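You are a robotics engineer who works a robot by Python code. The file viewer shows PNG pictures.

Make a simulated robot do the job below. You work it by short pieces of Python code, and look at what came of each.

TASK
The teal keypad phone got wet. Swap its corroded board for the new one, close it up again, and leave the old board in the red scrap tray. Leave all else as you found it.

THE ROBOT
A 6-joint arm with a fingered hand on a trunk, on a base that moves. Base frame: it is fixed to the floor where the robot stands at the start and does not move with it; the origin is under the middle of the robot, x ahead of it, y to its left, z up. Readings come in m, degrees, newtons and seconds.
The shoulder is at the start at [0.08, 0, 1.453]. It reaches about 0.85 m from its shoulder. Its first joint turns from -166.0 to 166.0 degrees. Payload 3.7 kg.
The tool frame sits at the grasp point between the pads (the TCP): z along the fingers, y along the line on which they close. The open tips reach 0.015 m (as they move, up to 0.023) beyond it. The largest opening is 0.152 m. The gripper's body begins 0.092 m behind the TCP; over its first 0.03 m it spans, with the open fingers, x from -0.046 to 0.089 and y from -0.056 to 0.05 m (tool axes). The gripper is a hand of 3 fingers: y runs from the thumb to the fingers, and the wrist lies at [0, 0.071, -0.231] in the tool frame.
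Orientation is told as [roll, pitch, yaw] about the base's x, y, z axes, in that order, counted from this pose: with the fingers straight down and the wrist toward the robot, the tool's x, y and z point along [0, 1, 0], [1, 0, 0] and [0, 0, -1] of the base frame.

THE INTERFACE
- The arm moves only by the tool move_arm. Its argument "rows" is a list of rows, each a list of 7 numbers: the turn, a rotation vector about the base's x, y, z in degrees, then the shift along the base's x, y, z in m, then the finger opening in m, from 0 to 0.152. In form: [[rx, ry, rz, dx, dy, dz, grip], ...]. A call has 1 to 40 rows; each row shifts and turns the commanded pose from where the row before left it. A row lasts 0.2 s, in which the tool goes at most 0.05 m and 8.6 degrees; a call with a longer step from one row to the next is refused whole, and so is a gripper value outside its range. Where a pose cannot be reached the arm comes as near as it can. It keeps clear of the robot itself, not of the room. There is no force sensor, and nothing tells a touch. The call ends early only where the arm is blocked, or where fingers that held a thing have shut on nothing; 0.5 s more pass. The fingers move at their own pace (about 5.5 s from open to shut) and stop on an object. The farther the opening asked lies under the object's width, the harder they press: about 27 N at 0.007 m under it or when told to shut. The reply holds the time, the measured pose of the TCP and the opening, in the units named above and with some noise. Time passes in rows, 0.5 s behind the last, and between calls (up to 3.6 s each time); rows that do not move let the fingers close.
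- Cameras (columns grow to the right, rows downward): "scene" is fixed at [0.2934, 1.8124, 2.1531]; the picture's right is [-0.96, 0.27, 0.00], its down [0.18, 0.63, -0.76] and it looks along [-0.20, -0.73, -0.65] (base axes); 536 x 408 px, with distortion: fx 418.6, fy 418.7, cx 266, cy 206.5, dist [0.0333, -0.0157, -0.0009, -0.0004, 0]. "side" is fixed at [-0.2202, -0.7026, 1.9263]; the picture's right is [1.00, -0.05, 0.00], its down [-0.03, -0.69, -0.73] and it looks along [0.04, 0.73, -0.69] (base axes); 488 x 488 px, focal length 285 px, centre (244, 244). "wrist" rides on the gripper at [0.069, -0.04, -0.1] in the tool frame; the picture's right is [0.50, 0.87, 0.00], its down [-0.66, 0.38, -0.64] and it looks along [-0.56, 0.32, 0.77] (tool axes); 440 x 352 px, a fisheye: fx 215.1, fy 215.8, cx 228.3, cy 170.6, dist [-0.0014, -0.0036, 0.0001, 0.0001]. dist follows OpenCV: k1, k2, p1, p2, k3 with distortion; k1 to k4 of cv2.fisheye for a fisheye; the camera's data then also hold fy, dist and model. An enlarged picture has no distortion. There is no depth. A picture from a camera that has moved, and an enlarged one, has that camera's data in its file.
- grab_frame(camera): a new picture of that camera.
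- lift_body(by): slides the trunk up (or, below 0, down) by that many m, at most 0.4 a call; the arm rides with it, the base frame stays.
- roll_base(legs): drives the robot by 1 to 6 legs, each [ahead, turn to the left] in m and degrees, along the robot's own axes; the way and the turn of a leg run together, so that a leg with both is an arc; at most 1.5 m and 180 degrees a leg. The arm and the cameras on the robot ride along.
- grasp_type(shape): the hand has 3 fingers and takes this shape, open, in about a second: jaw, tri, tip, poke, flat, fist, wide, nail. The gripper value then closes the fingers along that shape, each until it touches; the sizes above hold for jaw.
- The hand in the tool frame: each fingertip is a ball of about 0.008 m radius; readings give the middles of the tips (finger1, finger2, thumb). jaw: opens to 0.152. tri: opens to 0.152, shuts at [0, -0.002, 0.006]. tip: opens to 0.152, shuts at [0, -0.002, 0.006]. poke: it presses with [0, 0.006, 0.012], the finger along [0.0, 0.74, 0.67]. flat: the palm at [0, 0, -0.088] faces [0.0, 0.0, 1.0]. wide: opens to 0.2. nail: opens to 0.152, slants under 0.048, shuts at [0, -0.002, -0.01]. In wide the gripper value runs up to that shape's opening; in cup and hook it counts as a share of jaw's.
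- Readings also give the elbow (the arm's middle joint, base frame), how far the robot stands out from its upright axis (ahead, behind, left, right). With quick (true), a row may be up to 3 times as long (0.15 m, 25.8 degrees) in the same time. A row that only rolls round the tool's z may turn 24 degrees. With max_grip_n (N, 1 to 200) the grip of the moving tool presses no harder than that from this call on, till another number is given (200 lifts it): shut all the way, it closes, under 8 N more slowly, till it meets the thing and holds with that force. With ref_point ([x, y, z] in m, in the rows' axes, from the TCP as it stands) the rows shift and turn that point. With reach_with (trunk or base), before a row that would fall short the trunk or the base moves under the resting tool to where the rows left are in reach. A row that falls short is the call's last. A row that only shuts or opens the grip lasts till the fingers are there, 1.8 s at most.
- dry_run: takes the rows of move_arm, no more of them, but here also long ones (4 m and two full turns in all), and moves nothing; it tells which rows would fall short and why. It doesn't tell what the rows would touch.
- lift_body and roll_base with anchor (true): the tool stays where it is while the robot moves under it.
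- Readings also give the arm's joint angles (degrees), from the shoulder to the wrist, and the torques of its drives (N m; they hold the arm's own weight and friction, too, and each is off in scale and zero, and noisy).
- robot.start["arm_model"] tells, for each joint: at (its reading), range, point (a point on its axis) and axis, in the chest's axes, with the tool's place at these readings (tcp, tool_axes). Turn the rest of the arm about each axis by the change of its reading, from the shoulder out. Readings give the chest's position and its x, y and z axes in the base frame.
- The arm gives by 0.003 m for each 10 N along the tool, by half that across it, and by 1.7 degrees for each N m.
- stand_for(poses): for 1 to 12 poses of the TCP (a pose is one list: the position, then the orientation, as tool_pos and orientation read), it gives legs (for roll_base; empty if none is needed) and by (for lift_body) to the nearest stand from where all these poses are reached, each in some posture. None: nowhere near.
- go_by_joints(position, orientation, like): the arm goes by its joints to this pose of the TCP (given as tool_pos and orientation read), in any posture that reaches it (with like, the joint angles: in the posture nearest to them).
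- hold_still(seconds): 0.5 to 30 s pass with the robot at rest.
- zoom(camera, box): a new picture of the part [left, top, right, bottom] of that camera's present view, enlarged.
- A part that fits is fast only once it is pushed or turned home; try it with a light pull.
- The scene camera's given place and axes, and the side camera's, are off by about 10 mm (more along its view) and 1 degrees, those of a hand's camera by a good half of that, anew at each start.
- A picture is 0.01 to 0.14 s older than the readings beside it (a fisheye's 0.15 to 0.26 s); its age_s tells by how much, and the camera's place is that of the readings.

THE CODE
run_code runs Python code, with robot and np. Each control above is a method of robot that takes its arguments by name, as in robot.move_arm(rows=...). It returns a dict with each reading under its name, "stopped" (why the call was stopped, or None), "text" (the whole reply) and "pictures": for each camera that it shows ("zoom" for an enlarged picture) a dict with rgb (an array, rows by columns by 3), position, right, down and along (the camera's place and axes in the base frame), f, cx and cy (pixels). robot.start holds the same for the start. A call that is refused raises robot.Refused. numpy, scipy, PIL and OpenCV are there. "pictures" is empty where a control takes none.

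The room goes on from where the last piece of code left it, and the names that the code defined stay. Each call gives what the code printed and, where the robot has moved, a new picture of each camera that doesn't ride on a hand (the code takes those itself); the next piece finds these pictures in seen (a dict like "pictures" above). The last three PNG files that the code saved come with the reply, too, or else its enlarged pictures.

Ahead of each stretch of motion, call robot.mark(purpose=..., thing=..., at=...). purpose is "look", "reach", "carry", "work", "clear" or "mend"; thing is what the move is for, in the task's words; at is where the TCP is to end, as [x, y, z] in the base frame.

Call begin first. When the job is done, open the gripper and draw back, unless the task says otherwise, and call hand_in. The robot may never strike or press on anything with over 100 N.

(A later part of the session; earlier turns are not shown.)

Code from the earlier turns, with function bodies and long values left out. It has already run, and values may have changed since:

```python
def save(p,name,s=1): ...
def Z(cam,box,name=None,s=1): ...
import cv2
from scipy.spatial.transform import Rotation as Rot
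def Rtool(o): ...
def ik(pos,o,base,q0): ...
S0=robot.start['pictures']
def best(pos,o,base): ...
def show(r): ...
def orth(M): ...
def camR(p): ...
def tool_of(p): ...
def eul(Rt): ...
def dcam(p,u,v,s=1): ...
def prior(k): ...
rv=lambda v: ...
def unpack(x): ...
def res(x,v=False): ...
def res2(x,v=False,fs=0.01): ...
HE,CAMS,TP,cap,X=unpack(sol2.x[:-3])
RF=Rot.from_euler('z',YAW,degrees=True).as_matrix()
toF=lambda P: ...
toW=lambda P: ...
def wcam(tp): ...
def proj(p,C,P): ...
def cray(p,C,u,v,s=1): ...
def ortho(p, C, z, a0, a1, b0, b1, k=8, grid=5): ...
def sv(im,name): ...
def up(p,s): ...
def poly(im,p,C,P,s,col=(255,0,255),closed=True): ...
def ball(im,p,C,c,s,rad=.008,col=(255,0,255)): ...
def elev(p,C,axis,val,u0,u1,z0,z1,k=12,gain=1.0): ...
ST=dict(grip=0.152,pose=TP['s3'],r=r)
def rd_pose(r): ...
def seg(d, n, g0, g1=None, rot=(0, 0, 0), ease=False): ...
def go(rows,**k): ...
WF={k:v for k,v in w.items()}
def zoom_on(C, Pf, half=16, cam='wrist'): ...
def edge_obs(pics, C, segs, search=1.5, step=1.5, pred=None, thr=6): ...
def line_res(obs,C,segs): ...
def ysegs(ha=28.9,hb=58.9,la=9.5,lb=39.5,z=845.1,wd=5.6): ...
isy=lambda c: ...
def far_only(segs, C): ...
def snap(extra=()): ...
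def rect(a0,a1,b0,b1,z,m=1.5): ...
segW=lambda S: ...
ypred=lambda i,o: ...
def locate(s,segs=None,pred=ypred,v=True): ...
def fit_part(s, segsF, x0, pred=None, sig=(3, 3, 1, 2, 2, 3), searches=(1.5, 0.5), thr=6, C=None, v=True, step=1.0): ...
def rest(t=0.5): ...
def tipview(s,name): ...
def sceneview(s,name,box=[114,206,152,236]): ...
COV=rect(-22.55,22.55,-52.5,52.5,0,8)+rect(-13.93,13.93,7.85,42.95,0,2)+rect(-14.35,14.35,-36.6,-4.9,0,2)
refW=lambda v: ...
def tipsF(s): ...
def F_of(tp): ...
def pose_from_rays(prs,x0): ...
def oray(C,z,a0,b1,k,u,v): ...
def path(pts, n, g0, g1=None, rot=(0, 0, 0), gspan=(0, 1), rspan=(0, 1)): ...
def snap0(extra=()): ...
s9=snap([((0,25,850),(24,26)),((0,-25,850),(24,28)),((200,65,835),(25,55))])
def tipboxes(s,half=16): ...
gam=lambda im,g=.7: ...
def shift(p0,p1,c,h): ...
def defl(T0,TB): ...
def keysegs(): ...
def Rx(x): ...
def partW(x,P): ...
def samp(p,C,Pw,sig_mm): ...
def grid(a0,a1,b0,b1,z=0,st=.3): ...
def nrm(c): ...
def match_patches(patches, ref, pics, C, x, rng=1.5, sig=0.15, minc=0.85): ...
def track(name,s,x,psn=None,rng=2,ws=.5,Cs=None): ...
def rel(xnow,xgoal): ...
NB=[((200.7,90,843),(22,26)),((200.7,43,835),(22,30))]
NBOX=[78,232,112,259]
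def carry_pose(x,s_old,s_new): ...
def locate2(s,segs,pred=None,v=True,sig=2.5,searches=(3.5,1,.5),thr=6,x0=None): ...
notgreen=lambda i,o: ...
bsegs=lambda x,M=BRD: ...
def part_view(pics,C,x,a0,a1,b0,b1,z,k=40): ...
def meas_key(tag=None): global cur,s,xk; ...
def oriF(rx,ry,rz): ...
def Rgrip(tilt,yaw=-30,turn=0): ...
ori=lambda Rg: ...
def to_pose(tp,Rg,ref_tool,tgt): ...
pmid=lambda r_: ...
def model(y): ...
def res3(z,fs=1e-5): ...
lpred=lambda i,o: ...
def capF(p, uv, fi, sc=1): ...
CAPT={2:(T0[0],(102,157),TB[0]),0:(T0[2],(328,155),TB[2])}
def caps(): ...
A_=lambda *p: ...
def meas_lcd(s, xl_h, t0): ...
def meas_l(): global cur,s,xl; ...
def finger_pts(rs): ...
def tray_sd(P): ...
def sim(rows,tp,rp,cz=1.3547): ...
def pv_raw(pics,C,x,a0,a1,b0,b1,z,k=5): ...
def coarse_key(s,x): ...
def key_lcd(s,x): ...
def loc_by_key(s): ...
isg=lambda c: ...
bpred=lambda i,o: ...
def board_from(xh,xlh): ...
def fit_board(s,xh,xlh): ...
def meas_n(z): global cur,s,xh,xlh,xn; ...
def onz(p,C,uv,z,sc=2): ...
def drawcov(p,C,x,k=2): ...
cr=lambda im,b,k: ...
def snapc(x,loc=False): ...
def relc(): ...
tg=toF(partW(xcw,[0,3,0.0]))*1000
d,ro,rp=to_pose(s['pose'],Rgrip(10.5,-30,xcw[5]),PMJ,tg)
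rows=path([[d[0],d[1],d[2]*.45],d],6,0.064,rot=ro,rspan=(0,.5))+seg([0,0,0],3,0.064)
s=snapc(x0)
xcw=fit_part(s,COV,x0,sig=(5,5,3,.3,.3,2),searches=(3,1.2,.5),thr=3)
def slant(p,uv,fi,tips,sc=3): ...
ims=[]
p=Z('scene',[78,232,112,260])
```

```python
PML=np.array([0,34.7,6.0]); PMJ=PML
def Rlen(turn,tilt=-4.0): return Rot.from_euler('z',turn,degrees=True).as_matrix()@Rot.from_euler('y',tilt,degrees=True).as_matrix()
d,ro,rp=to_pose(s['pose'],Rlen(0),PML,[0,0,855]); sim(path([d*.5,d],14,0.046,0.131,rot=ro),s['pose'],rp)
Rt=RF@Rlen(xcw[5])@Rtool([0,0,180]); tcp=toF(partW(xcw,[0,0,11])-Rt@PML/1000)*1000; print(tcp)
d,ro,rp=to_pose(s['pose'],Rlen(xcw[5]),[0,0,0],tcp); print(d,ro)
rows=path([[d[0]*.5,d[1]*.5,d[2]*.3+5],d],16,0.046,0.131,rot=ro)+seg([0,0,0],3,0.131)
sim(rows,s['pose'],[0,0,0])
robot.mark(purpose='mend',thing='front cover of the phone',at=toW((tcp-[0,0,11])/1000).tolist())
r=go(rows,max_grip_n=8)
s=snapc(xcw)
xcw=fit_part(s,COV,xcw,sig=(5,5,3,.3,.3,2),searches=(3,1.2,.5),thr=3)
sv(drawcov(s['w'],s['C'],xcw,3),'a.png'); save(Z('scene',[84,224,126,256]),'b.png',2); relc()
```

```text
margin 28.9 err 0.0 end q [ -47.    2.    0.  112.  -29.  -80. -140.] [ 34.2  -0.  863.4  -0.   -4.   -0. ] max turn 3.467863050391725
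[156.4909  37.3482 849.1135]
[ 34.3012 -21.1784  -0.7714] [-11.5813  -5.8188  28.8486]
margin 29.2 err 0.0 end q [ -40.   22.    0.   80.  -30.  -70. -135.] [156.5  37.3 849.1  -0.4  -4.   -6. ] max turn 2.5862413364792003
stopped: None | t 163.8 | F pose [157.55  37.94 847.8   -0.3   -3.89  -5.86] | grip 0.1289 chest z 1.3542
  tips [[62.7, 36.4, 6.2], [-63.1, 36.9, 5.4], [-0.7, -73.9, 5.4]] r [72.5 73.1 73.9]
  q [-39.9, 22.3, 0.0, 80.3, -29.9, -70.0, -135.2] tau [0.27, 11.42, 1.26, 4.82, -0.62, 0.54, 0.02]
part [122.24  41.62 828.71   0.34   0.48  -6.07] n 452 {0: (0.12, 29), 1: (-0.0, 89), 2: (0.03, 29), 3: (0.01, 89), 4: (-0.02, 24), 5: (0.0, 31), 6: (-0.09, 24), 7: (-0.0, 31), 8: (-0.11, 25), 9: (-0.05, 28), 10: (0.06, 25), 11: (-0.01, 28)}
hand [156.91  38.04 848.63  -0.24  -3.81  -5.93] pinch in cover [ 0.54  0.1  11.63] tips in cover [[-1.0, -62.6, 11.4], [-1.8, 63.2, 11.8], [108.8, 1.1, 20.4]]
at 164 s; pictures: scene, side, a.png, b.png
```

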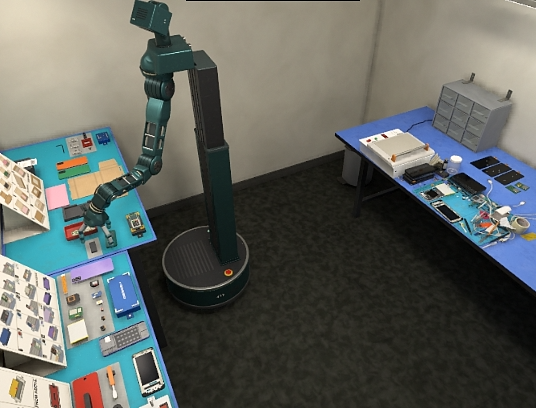

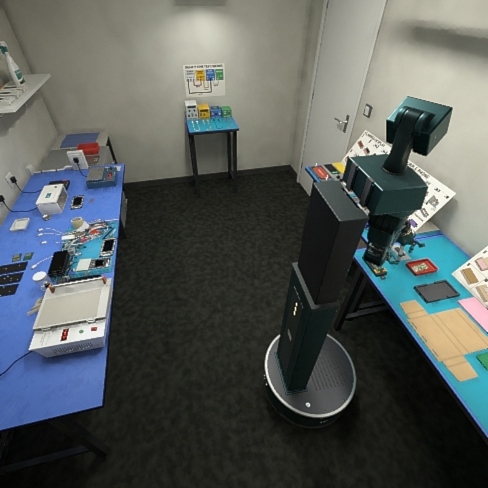

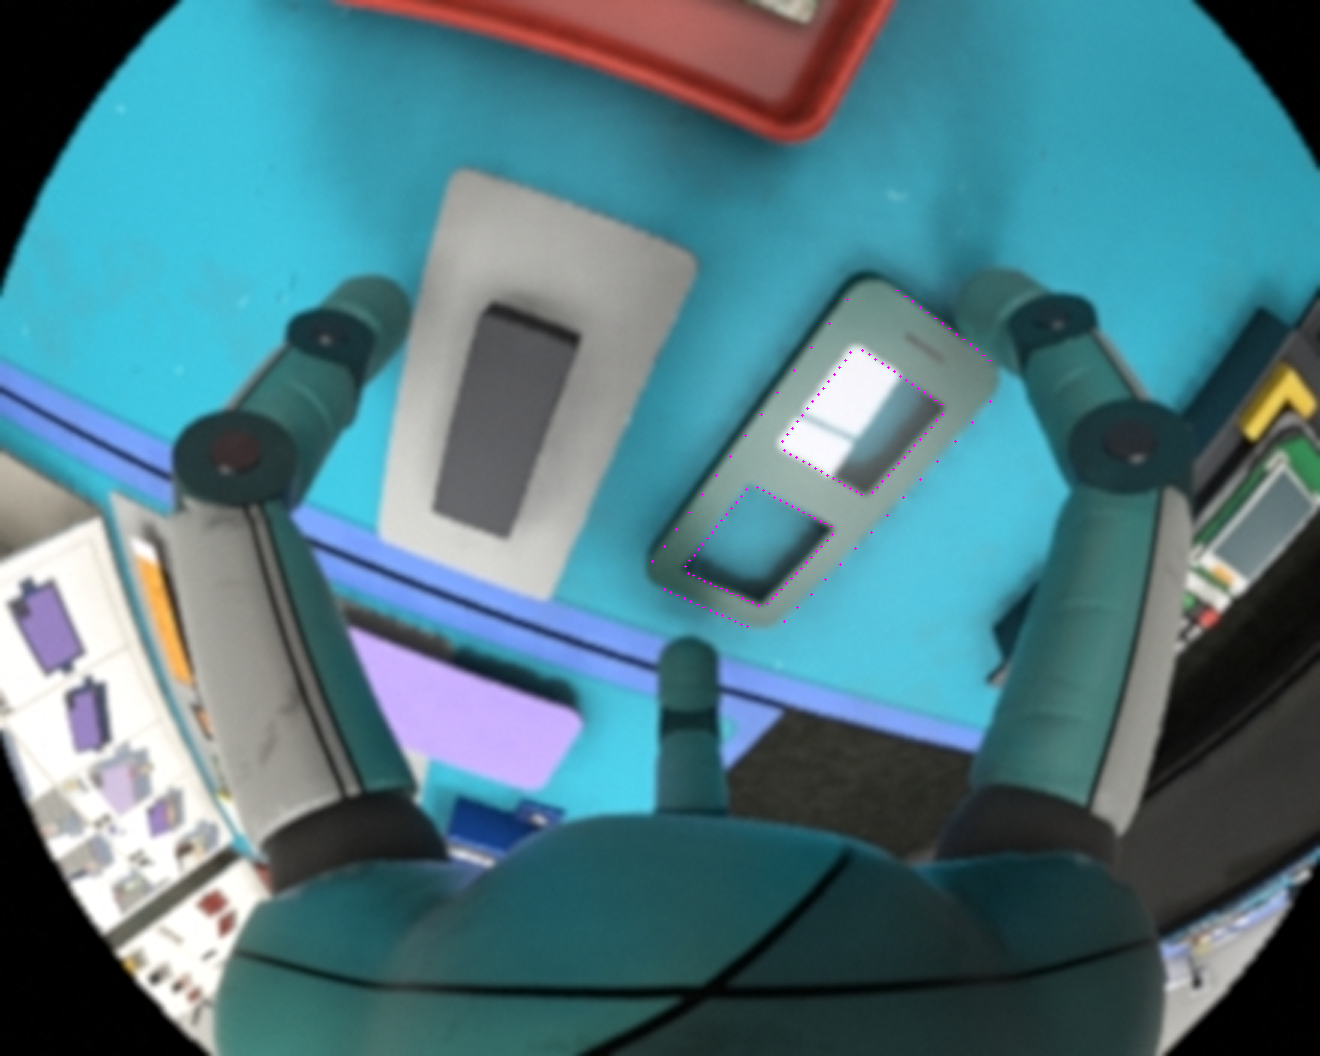

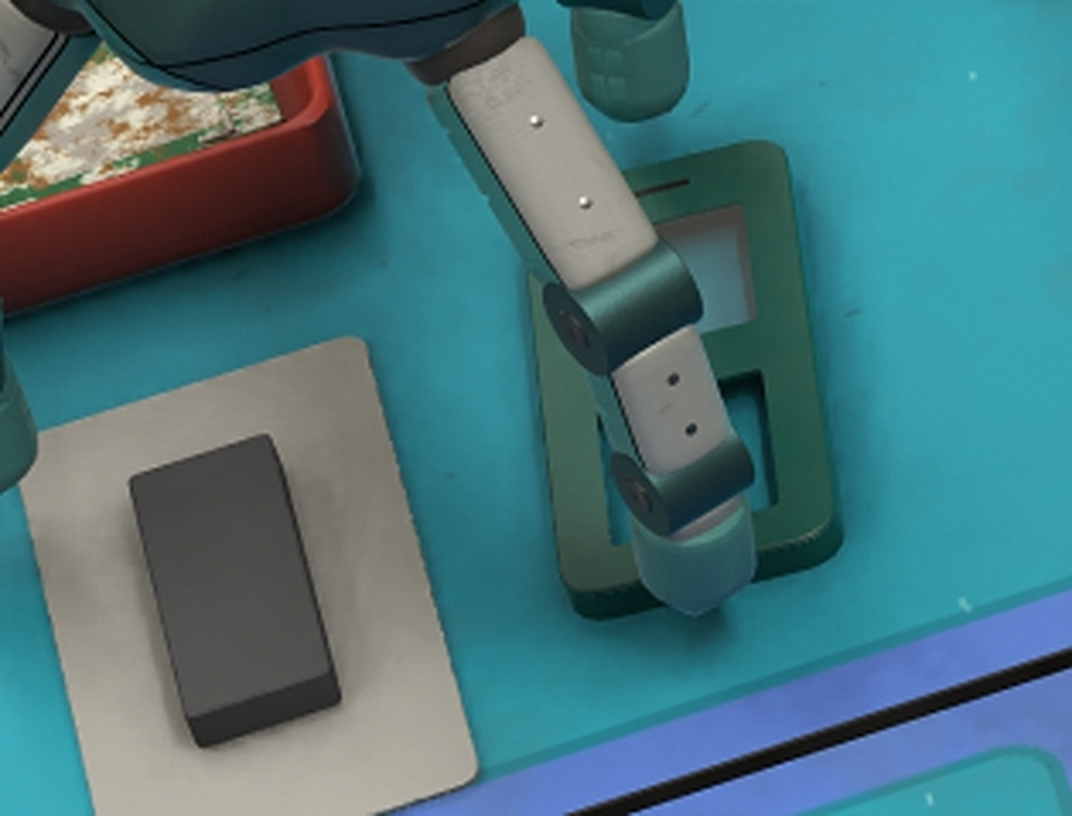

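```python
slant(s['w'],(1052,320),0,s['r']['fingertips'])
rows=seg([-0.4,0,-13.6],7,0.131,ease=True)+seg([0,0,0],3,0.131)
r=go(rows)
s=snapc(xcw)
xcw=fit_part(s,COV,xcw,sig=(5,5,3,.3,.3,2),searches=(3,1.2,.5),thr=3)
sv(drawcov(zoom_on(s['C'],xcw[:3],(28,70)),s['C'],xcw),'a.png'); save(s['sc'],'b.png',2); relc()
```

```text
0 cap [ 75.8 -18. ] tip [72.5  6.2] len 24.5 slant 7.8
stopped: None | t 166.0 | F pose [157.83  37.27 836.8   -0.29  -3.79  -5.96] | grip 0.1299 chest z 1.3542
  tips [[64.2, 36.7, 5.7], [-63.8, 36.8, 5.9], [-0.7, -73.9, 5.4]] r [73.9 73.7 73.9]
  q [-39.9, 22.3, 0.0, 77.8, -30.4, -68.0, -134.0] tau [0.3, 9.75, 1.12, 3.94, -0.47, 0.38, 0.03]
part [121.87  41.6  828.07   0.39   0.4   -6.1 ] n 452 {0: (0.08, 29), 1: (0.01, 89), 2: (-0.0, 29), 3: (-0.01, 89), 4: (-0.01, 24), 5: (0.01, 31), 6: (-0.06, 24), 7: (0.03, 31), 8: (-0.09, 25), 9: (-0.05, 28), 10: (0.04, 25), 11: (0.02, 28)}
hand [156.82  37.4  836.67  -0.33  -3.76  -5.98] pinch in cover [ 0.96 -0.53  0.34] tips in cover [[-0.9, -64.8, 0.8], [-1.3, 63.2, -0.1], [109.2, 0.5, 8.8]]
at 166 s; pictures: scene, side, a.png, b.png
```

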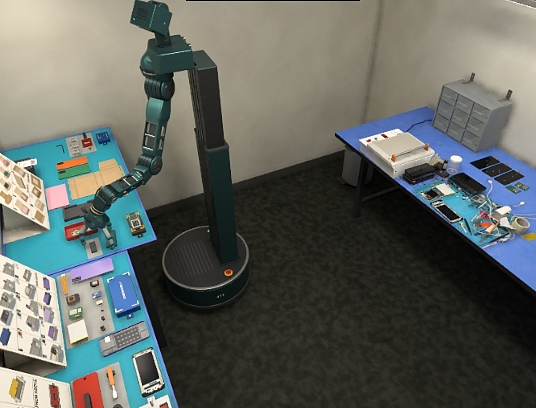

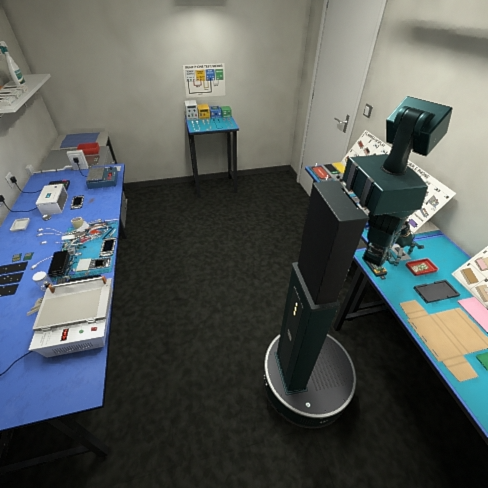

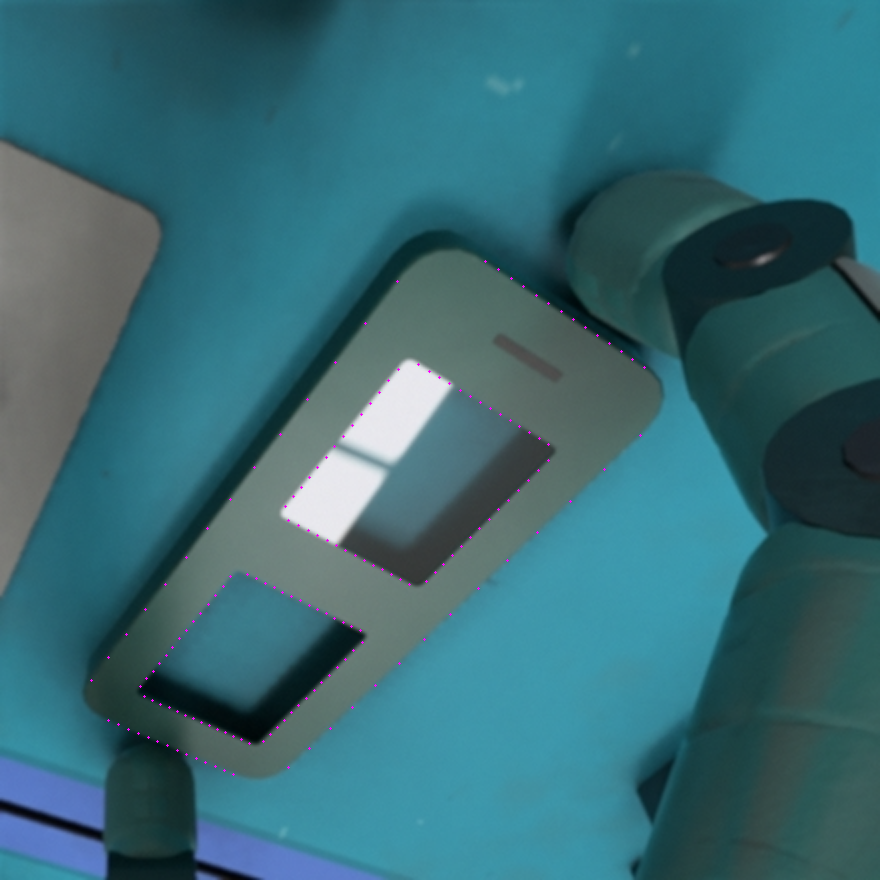

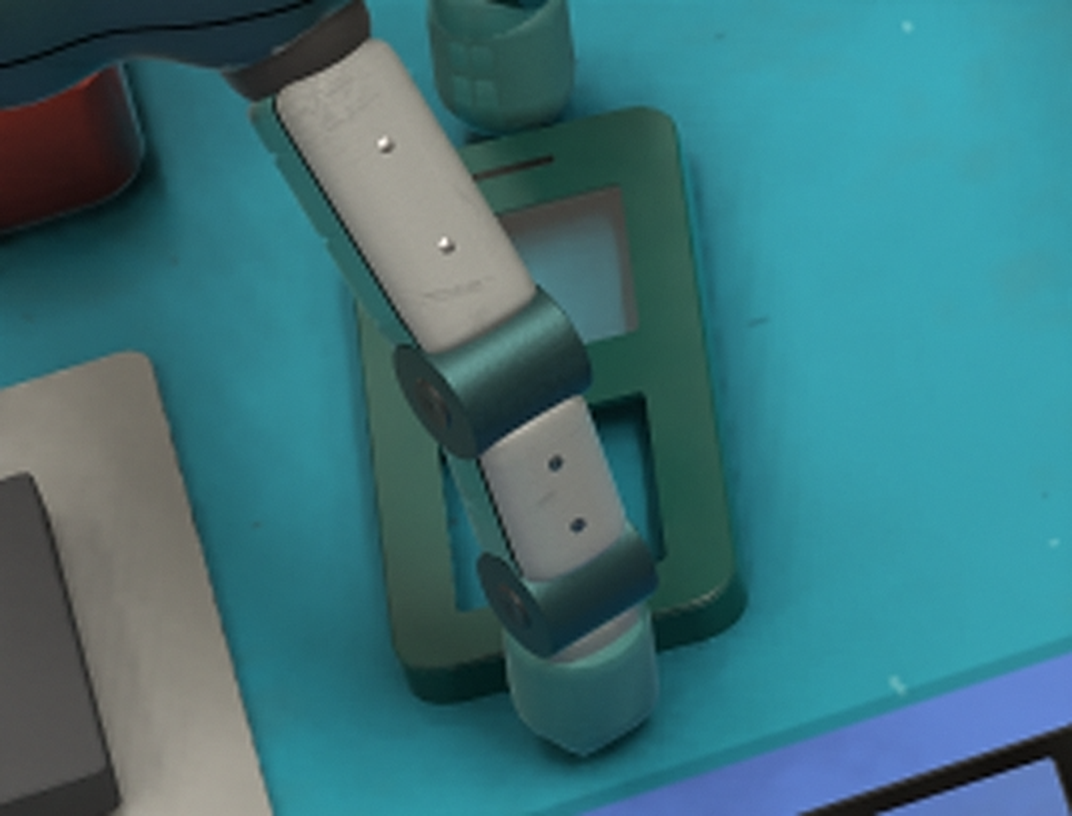

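```python
r=go(seg([-0.8,0.3,0],4,0.112),max_grip_n=6)
s=snapc(xcw)
xcw=fit_part(s,COV,xcw,sig=(5,5,3,2,2,2),searches=(3,1.2,.5),thr=3)
sv(drawcov(zoom_on(s['C'],xcw[:3],(28,70)),s['C'],xcw),'a.png'); save(s['sc'],'b.png',2); relc()
```

```text
stopped: None | t 171.7 | F pose [155.21  37.98 838.2   -0.29  -3.79  -5.96] | grip 0.1152 chest z 1.3542
  tips [[59.1, 34.1, 5.7], [-58.7, 32.2, 5.3], [-1.0, -61.3, 7.5]] r [68.2 67.  61.3]
  q [-39.9, 22.0, 0.0, 78.4, -30.2, -68.2, -134.0] tau [0.38, 10.04, 1.16, 3.6, -0.28, 0.52, 0.04]
part [122.3   41.2  829.03   0.14   0.14  -6.04] n 440 {0: (0.14, 24), 1: (0.03, 89), 2: (0.05, 22), 3: (-0.0, 89), 4: (-0.01, 24), 5: (-0.0, 31), 6: (-0.05, 24), 7: (0.02, 31), 8: (-0.02, 25), 9: (-0.05, 28), 10: (0.01, 25), 11: (0.03, 28)}
hand [155.23  37.86 838.35  -0.2   -3.82  -5.94] pinch in cover [-1.12  0.11  1.02] tips in cover [[-0.4, -59.0, 1.3], [1.2, 58.9, 1.9], [94.8, 1.3, 6.2]]
at 172 s; pictures: scene, side, a.png, b.png
```

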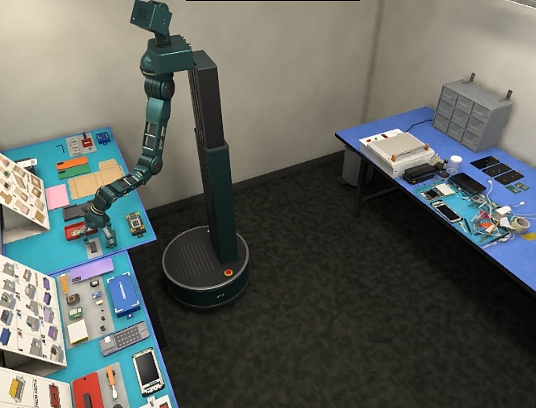

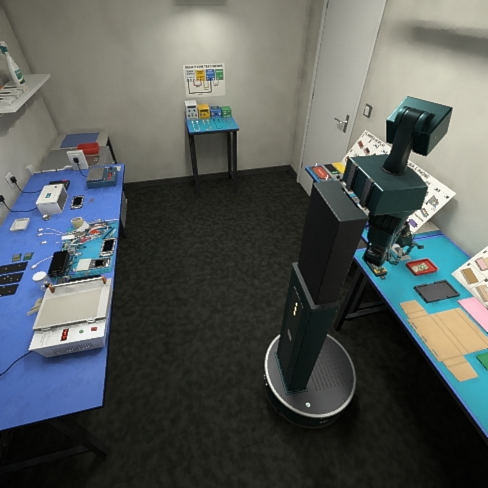

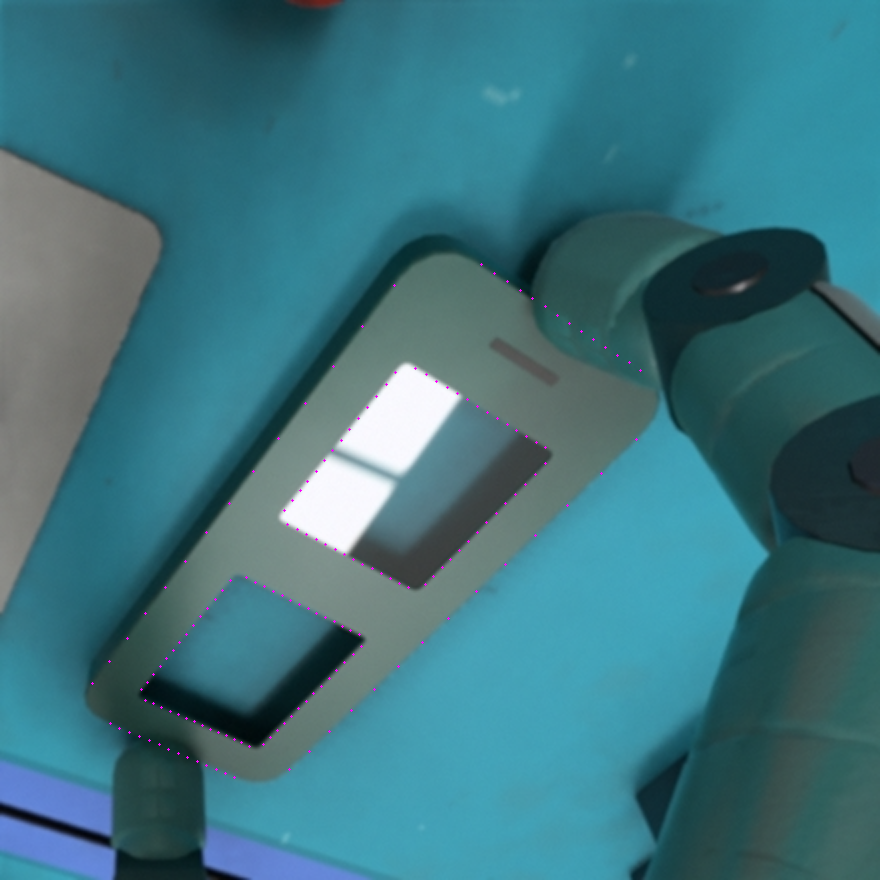

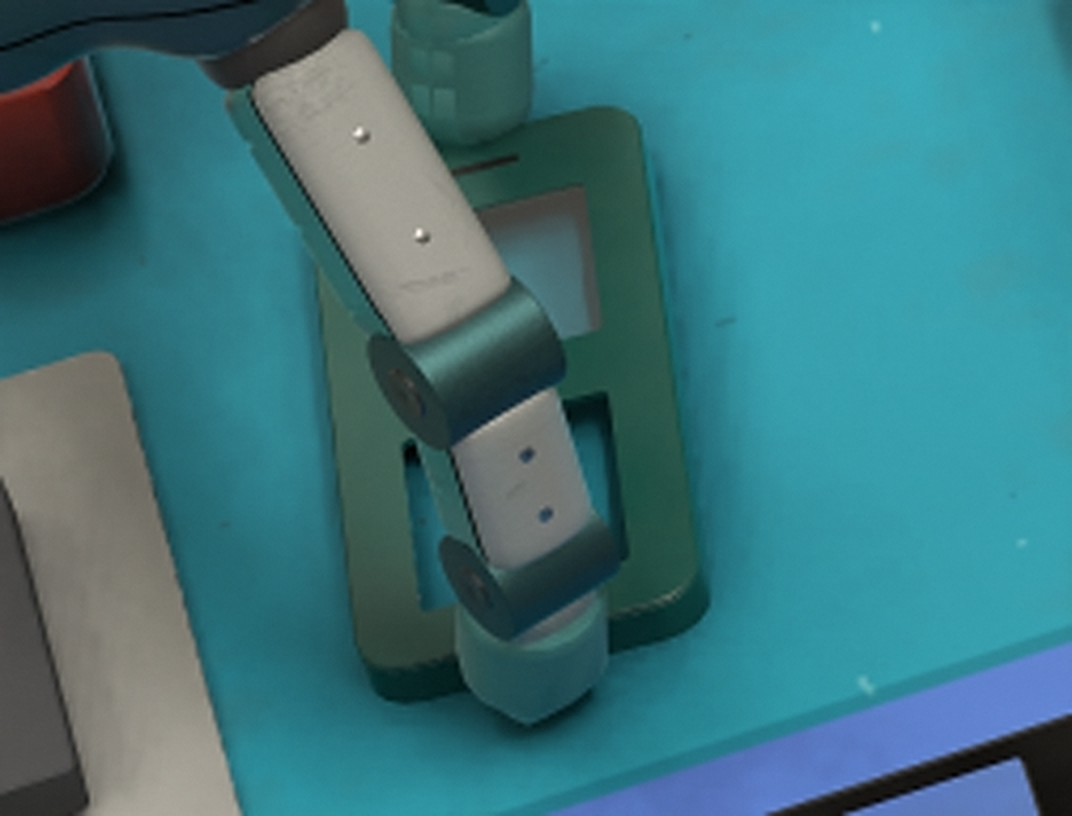

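```python
save(Z('scene',[78,232,112,260]),'a.png',2); save(zoom_on(s['C'],(212,35,832),(24,24)),'b.png',2)
uv=proj(S0['side'],CAMS['side'],toW(np.array([.19,.04,.83]))); sv(gam(up(Z('side',[int(uv[0])-14,int(uv[1])-14,int(uv[0])+14,int(uv[1])+14]),2),.7),'c.png')
```

```text
at 172 s; pictures: a.png, b.png, c.png
```

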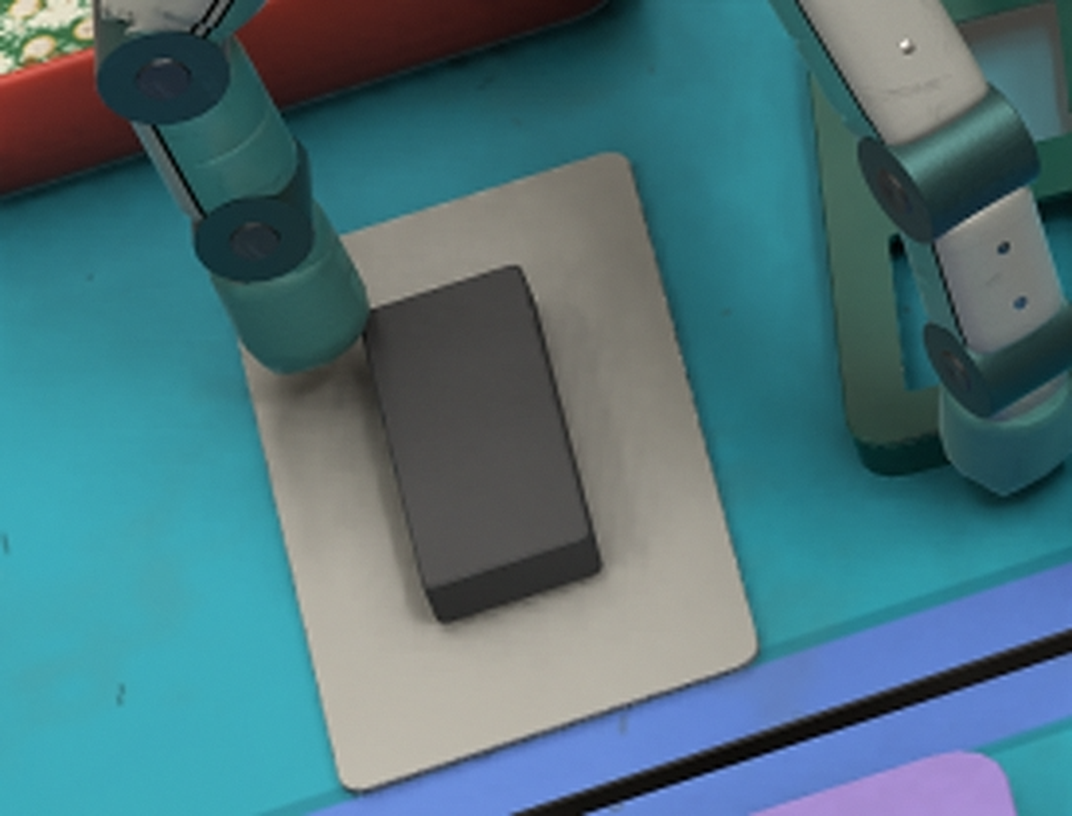

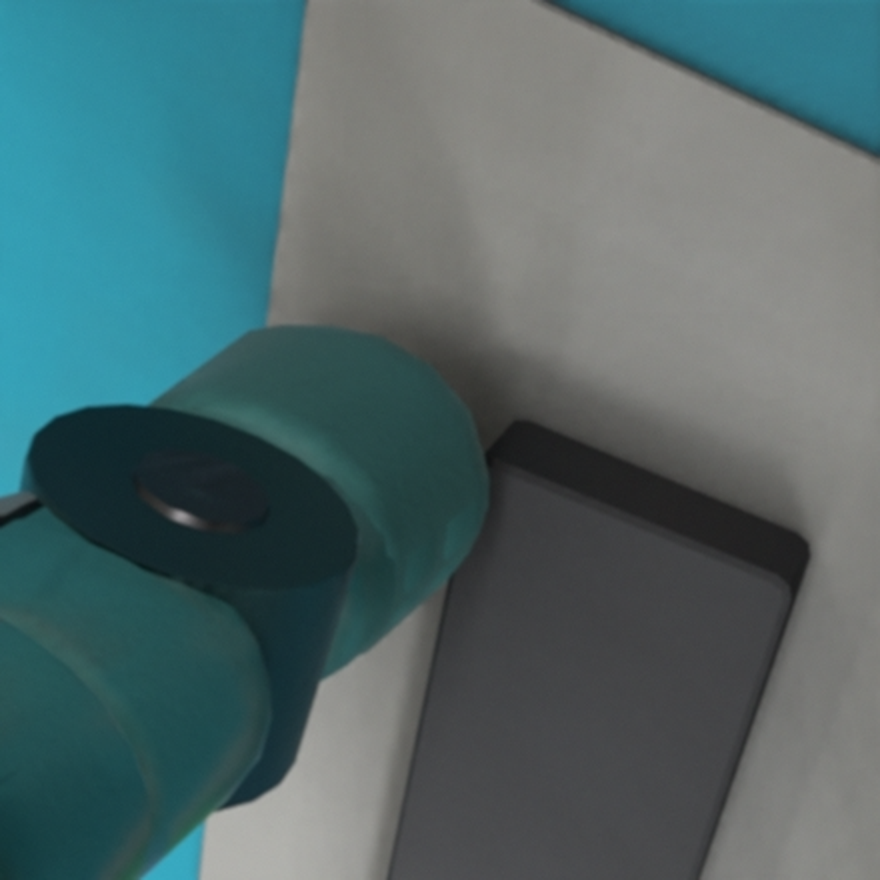

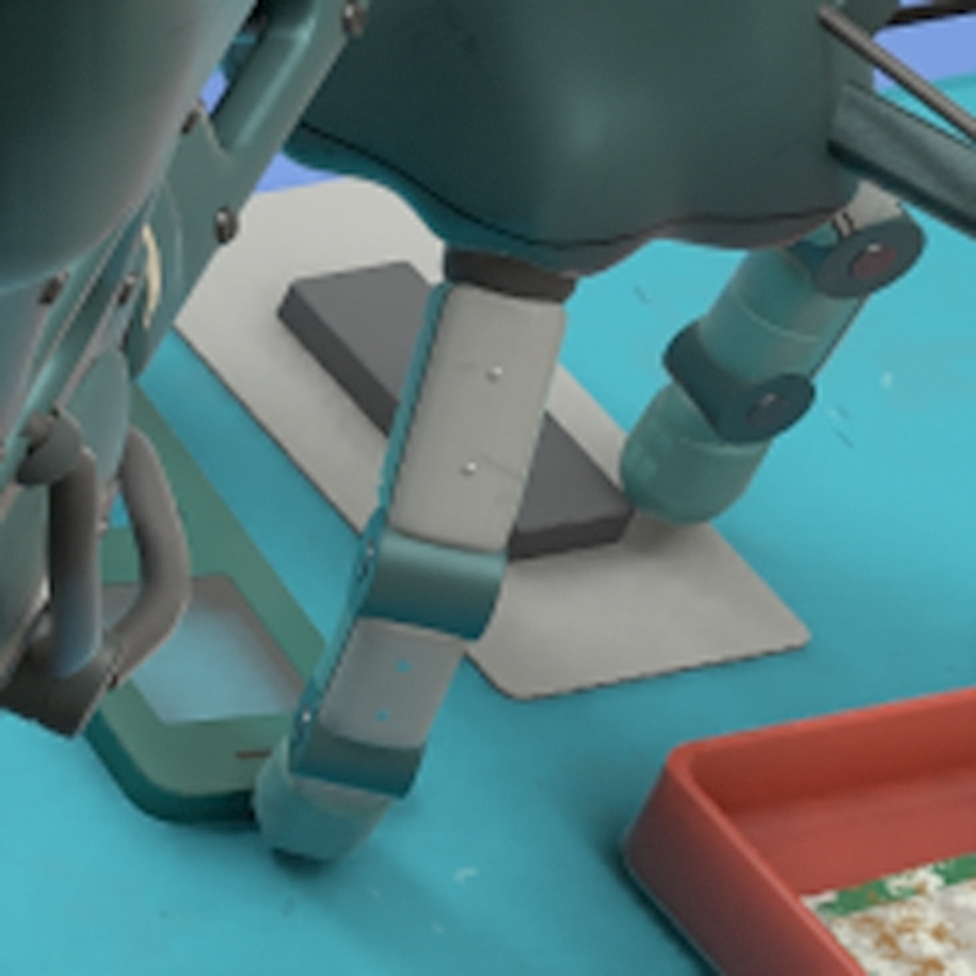

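```python
robot.mark(purpose='carry',thing='front cover of the phone',at=toW([0.033,0.0,0.864]).tolist())
s_grip3=so=s; x_tab=xcw.copy()
r=go(seg([0,0,11],6,0.112,ease=True)+seg([0,0,0],2,0.112))
x0=carry_pose(xcw,so,snap0()); s=snapc(x0)
fit_part(s,COV,x_tab,sig=(5,5,3,3,3,2),searches=(3,1.2,.5),thr=3)
xcw=fit_part(s,COV,x0,sig=(5,5,3,3,3,2),searches=(3,1.2,.5),thr=3)
sv(drawcov(zoom_on(s['C'],xcw[:3],(28,70)),s['C'],xcw),'a.png'); save(s['sc'],'b.png',2); relc()
```

```text
stopped: None | t 173.5 | F pose [156.66  38.62 845.4   -0.3   -3.79  -6.06] | grip 0.1124 chest z 1.3542
  tips [[56.2, 32.1, 5.5], [-56.4, 31.7, 6.3], [-0.1, -64.2, 6.4]] r [64.7 64.7 64.2]
  q [-40.0, 22.3, 0.0, 79.9, -30.1, -69.7, -134.8] tau [0.18, 11.42, 1.22, 4.9, -0.6, 0.6, -0.02]
part [123.93  41.43 828.23   0.2    0.17  -6.09] n 441 {0: (0.11, 18), 1: (0.01, 89), 2: (0.05, 29), 3: (0.03, 89), 4: (-0.01, 24), 5: (-0.0, 31), 6: (-0.08, 24), 7: (0.0, 31), 8: (-0.01, 25), 9: (-0.04, 28), 10: (0.02, 25), 11: (0.01, 28)}
part [124.3   39.9  836.67   4.76  -1.21  -7.29] n 189 {0: (0.02, 19), 1: (0.02, 32), 2: (-0.11, 15), 3: (0.03, 43), 4: (-0.01, 3), 5: (-0.05, 21), 6: (0.01, 24), 8: (-0.01, 24), 9: (0.25, 6), 10: (-0.04, 1), 11: (-0.51, 1)}
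hand [155.98  38.67 845.59  -0.18  -3.8   -6.06] pinch in cover [-2.63  2.13  0.5 ] tips in cover [[1.2, -53.8, 5.7], [-0.9, 58.4, -4.2], [96.1, 4.8, 4.9]]
at 174 s; pictures: scene, side, a.png, b.png
```

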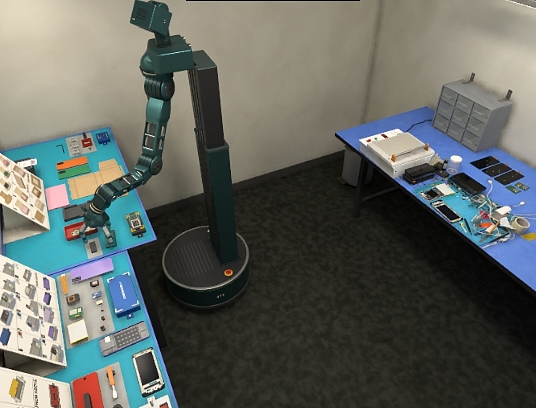

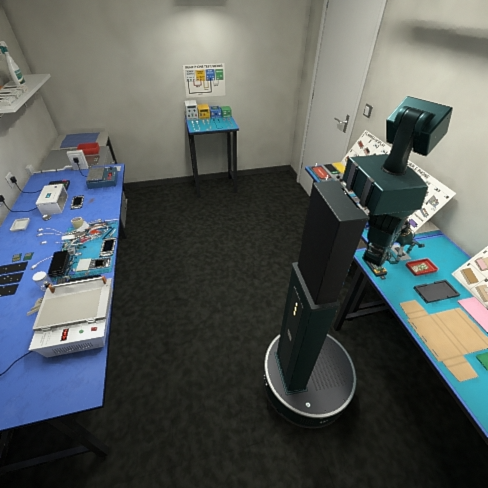

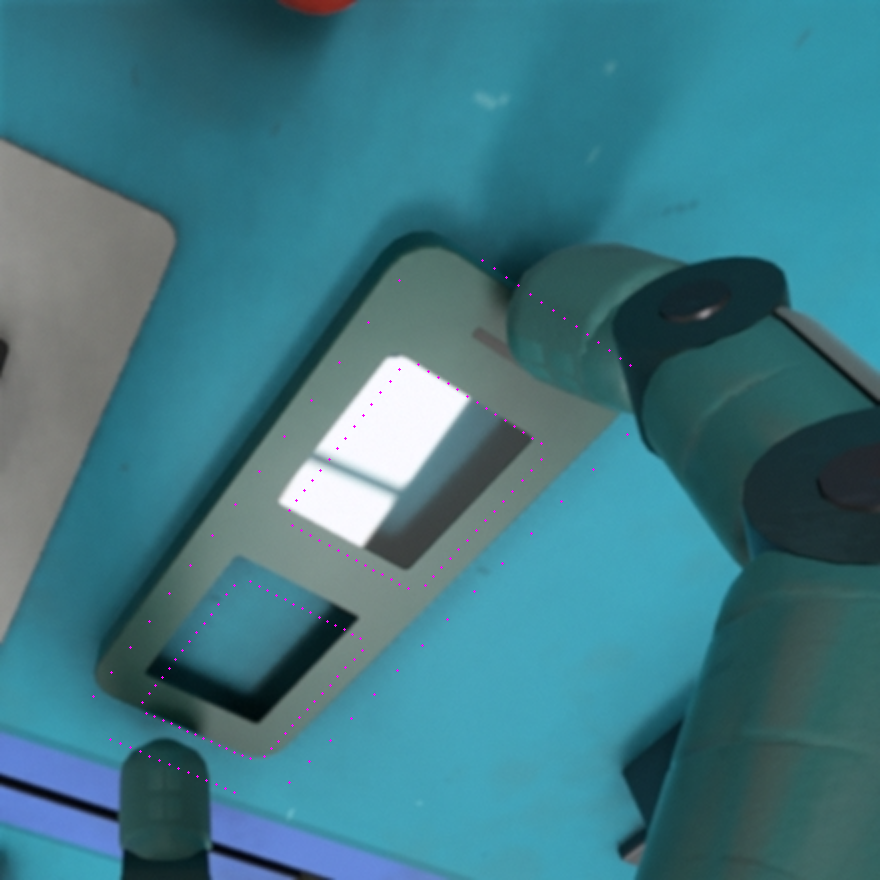

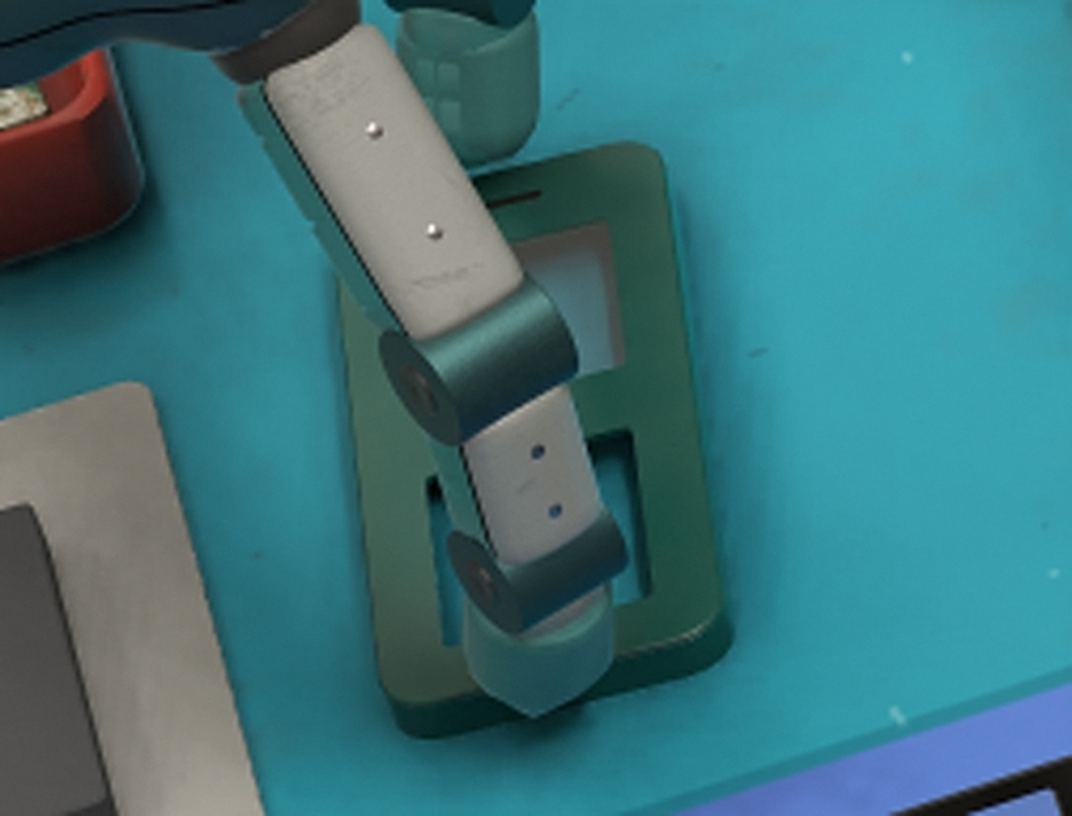

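```python
xcw=fit_part(s,COV,x_tab,sig=(5,5,3,.3,.3,2),searches=(3,1.2,.5),thr=3)
PMN=np.array([33.3*.433,-33.3*.25,-9.3]); PMJ=PMN
Rg=Rgrip(8,-30,xcw[5]); Rt=RF@Rg@Rtool([0,0,180]); tcp=toF(partW(xcw,[0,2.5,15])-Rt@PMN/1000)*1000; print(tcp)
robot.mark(purpose='mend',thing='front cover of the phone',at=toW((tcp-[0,0,10])/1000).tolist())
r=robot.grasp_type(shape='nail'); ST['r']=r; ST['pose']=rd_pose(r); print(r['grip_width'],r['fingertips'])
d,ro,rp=to_pose(s['pose'],Rg,[0,0,0],tcp); print(d,ro)
rows=path([[d[0]*.3,d[1]*.3,9],[d[0],d[1],8]],18,0.148,0.059,rot=ro,rspan=(.15,1))+seg([0,0,d[2]-8],6,0.059,0.055,ease=True)+seg([0,0,0],3,0.055)
for x in rows[18:]: x[6]=0.055
sim(rows,s['pose'],[0,0,0])
r=go(rows,max_grip_n=10)
s=snapc(xcw)
xcw=fit_part(s,COV,xcw,sig=(5,5,3,.3,.3,2),searches=(3,1.2,.5),thr=3)
sv(drawcov(s['pics'][0],s['C'],xcw),'a.png'); save(s['sc'],'b.png',2); relc(); caps()
```

```text
part [123.94  41.43 828.24   0.19   0.16  -6.09] n 441 {0: (0.11, 18), 1: (0.01, 89), 2: (0.05, 29), 3: (0.03, 89), 4: (-0.01, 24), 5: (-0.0, 31), 6: (-0.08, 24), 7: (0.0, 31), 8: (-0.01, 25), 9: (-0.04, 28), 10: (0.02, 25), 11: (0.01, 28)}
[126.1273  61.5451 836.3523]
0.1474 [[0.0729, 0.0421, 0.0064], [-0.0724, 0.0417, 0.006], [0.0005, -0.082, 0.0073]]
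[-29.8576  22.8784  -9.2397] [  9.1645   4.9114 -29.7199]
margin 27.4 err 0.0 end q [ -43.   25.    0.   75.  -33.  -85. -103.] [126.1  61.5 836.4   8.   -0.8 -36. ] max turn 2.6949678246061572
stopped: None | t 180.0 | F pose [125.03  60.05 837.9    7.84  -1.1  -35.9 ] | grip 0.0543 chest z 1.3542
  tips [[31.4, 17.7, -4.3], [-30.7, 18.1, -4.3], [0.6, -36.0, -4.8]] r [36.  35.6 36. ]
  q [-42.9, 24.0, 0.0, 76.9, -33.3, -85.3, -103.7] tau [0.19, 11.19, 1.19, 4.84, -0.61, 0.35, -0.03]
part [123.76  40.88 829.21   0.06   0.11  -5.95] n 452 {0: (0.25, 29), 1: (-0.04, 89), 2: (0.04, 29), 3: (-0.09, 89), 4: (-0.06, 24), 5: (-0.02, 31), 6: (-0.09, 24), 7: (0.14, 31), 8: (-0.06, 25), 9: (0.07, 28), 10: (0.03, 25), 11: (-0.01, 28)}
hand [125.51  59.67 838.11   7.89  -1.04 -35.89] pinch in cover [-0.27  1.11 15.81] tips in cover [[-31.3, 0.1, 10.4], [-0.6, 53.6, 18.0], [30.6, -0.1, 11.3]]
  cap 2 [ 54.08 -19.95] 0.81  cap 0 [ 54.4  -17.48] 0.96
at 180 s; pictures: scene, side, a.png, b.png
```

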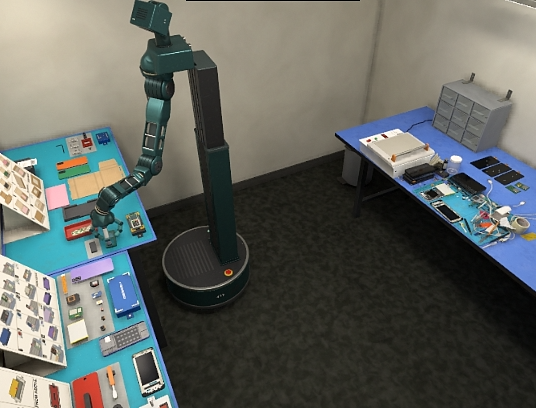

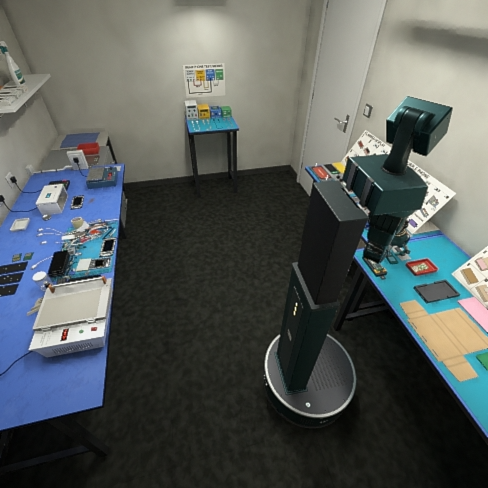

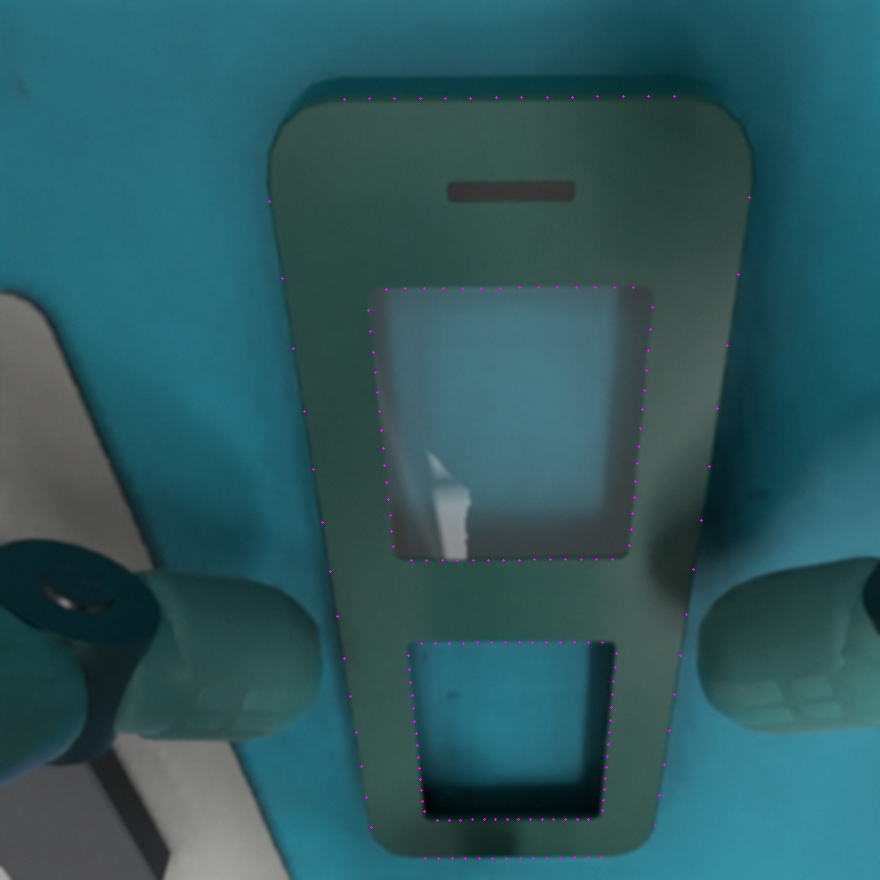

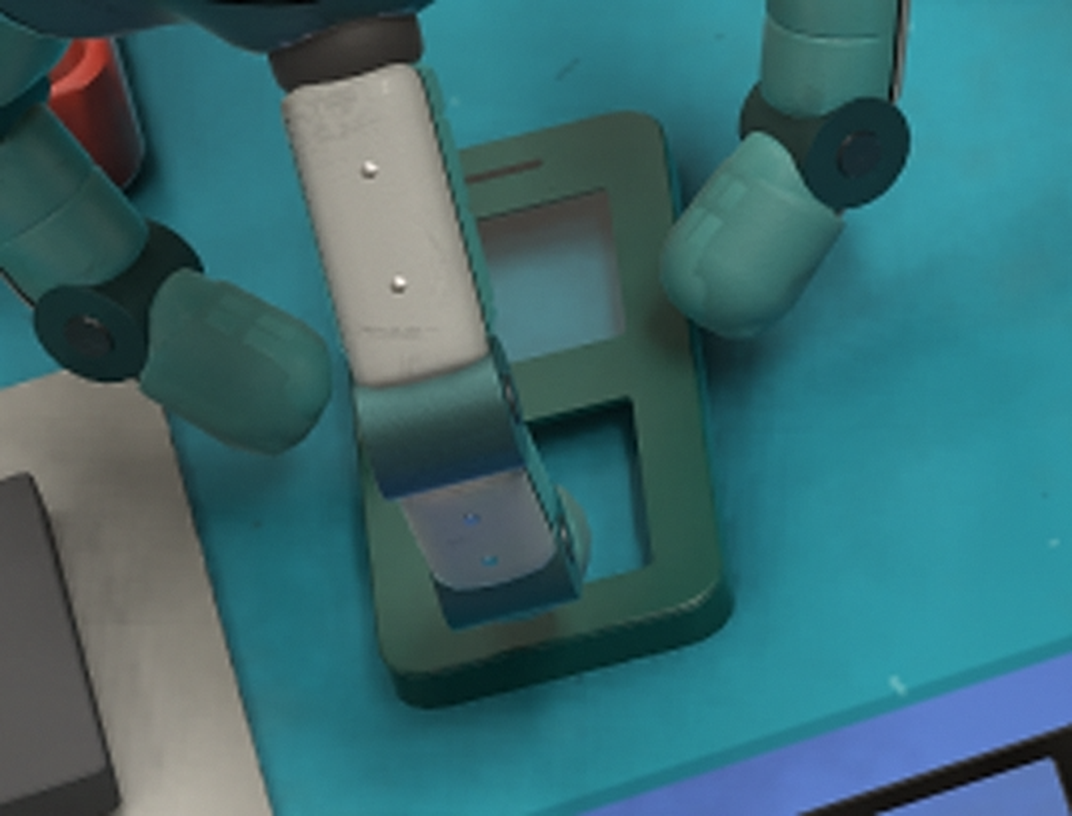

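```python
tg=toF(partW(xcw,[0.1,2.3,4.2]))*1000
d,ro,rp=to_pose(s['pose'],Rot.from_euler('y',0.3,degrees=True).as_matrix()@Rgrip(8.5,-30,xcw[5]),PMN,tg); print(d,ro)
rows=path([[d[0],d[1],d[2]*.3],d],6,0.055,rot=ro,rspan=(0,.5))+seg([0,0,0],3,0.055)
r=go(rows,ref_point=rp)
s=snapc(xcw)
xcw=fit_part(s,COV,xcw,sig=(5,5,3,.3,.3,2),searches=(3,1.2,.5),thr=3)
sv(drawcov(s['pics'][0],s['C'],xcw),'a.png'); save(s['sc'],'b.png',2); relc(); caps()
```

```text
[  0.474    1.1564 -11.6091] [0.5609 0.4578 0.0232]
stopped: None | t 181.9 | F pose [127.19  62.29 827.6    8.46  -0.58 -35.99] | grip 0.0551 chest z 1.3541
  tips [[31.4, 17.7, -4.3], [-30.7, 18.1, -4.3], [0.3, -36.2, -6.8]] r [36.  35.6 36.2]
  q [-42.7, 24.2, 0.0, 74.4, -32.8, -83.1, -102.4] tau [0.44, 10.85, 1.08, 4.85, -0.57, 0.33, -0.03]
part [124.93  41.3  829.85   0.06   0.03  -5.91] n 452 {0: (0.26, 29), 1: (-0.01, 89), 2: (0.03, 29), 3: (-0.08, 89), 4: (-0.06, 24), 5: (0.0, 31), 6: (-0.07, 24), 7: (0.15, 31), 8: (-0.07, 25), 9: (0.06, 28), 10: (-0.02, 25), 11: (-0.03, 28)}
hand [126.64  62.1  827.87   8.54  -0.62 -35.92] pinch in cover [-0.42  3.02  4.73] tips in cover [[-31.5, 2.1, -0.4], [-0.7, 55.4, 7.5], [30.8, 1.7, 1.9]]
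  cap 2 [ 53.62 -21.41] 0.69  cap 0 [ 54.65 -17.55] 0.79
at 182 s; pictures: scene, side, a.png, b.png
```

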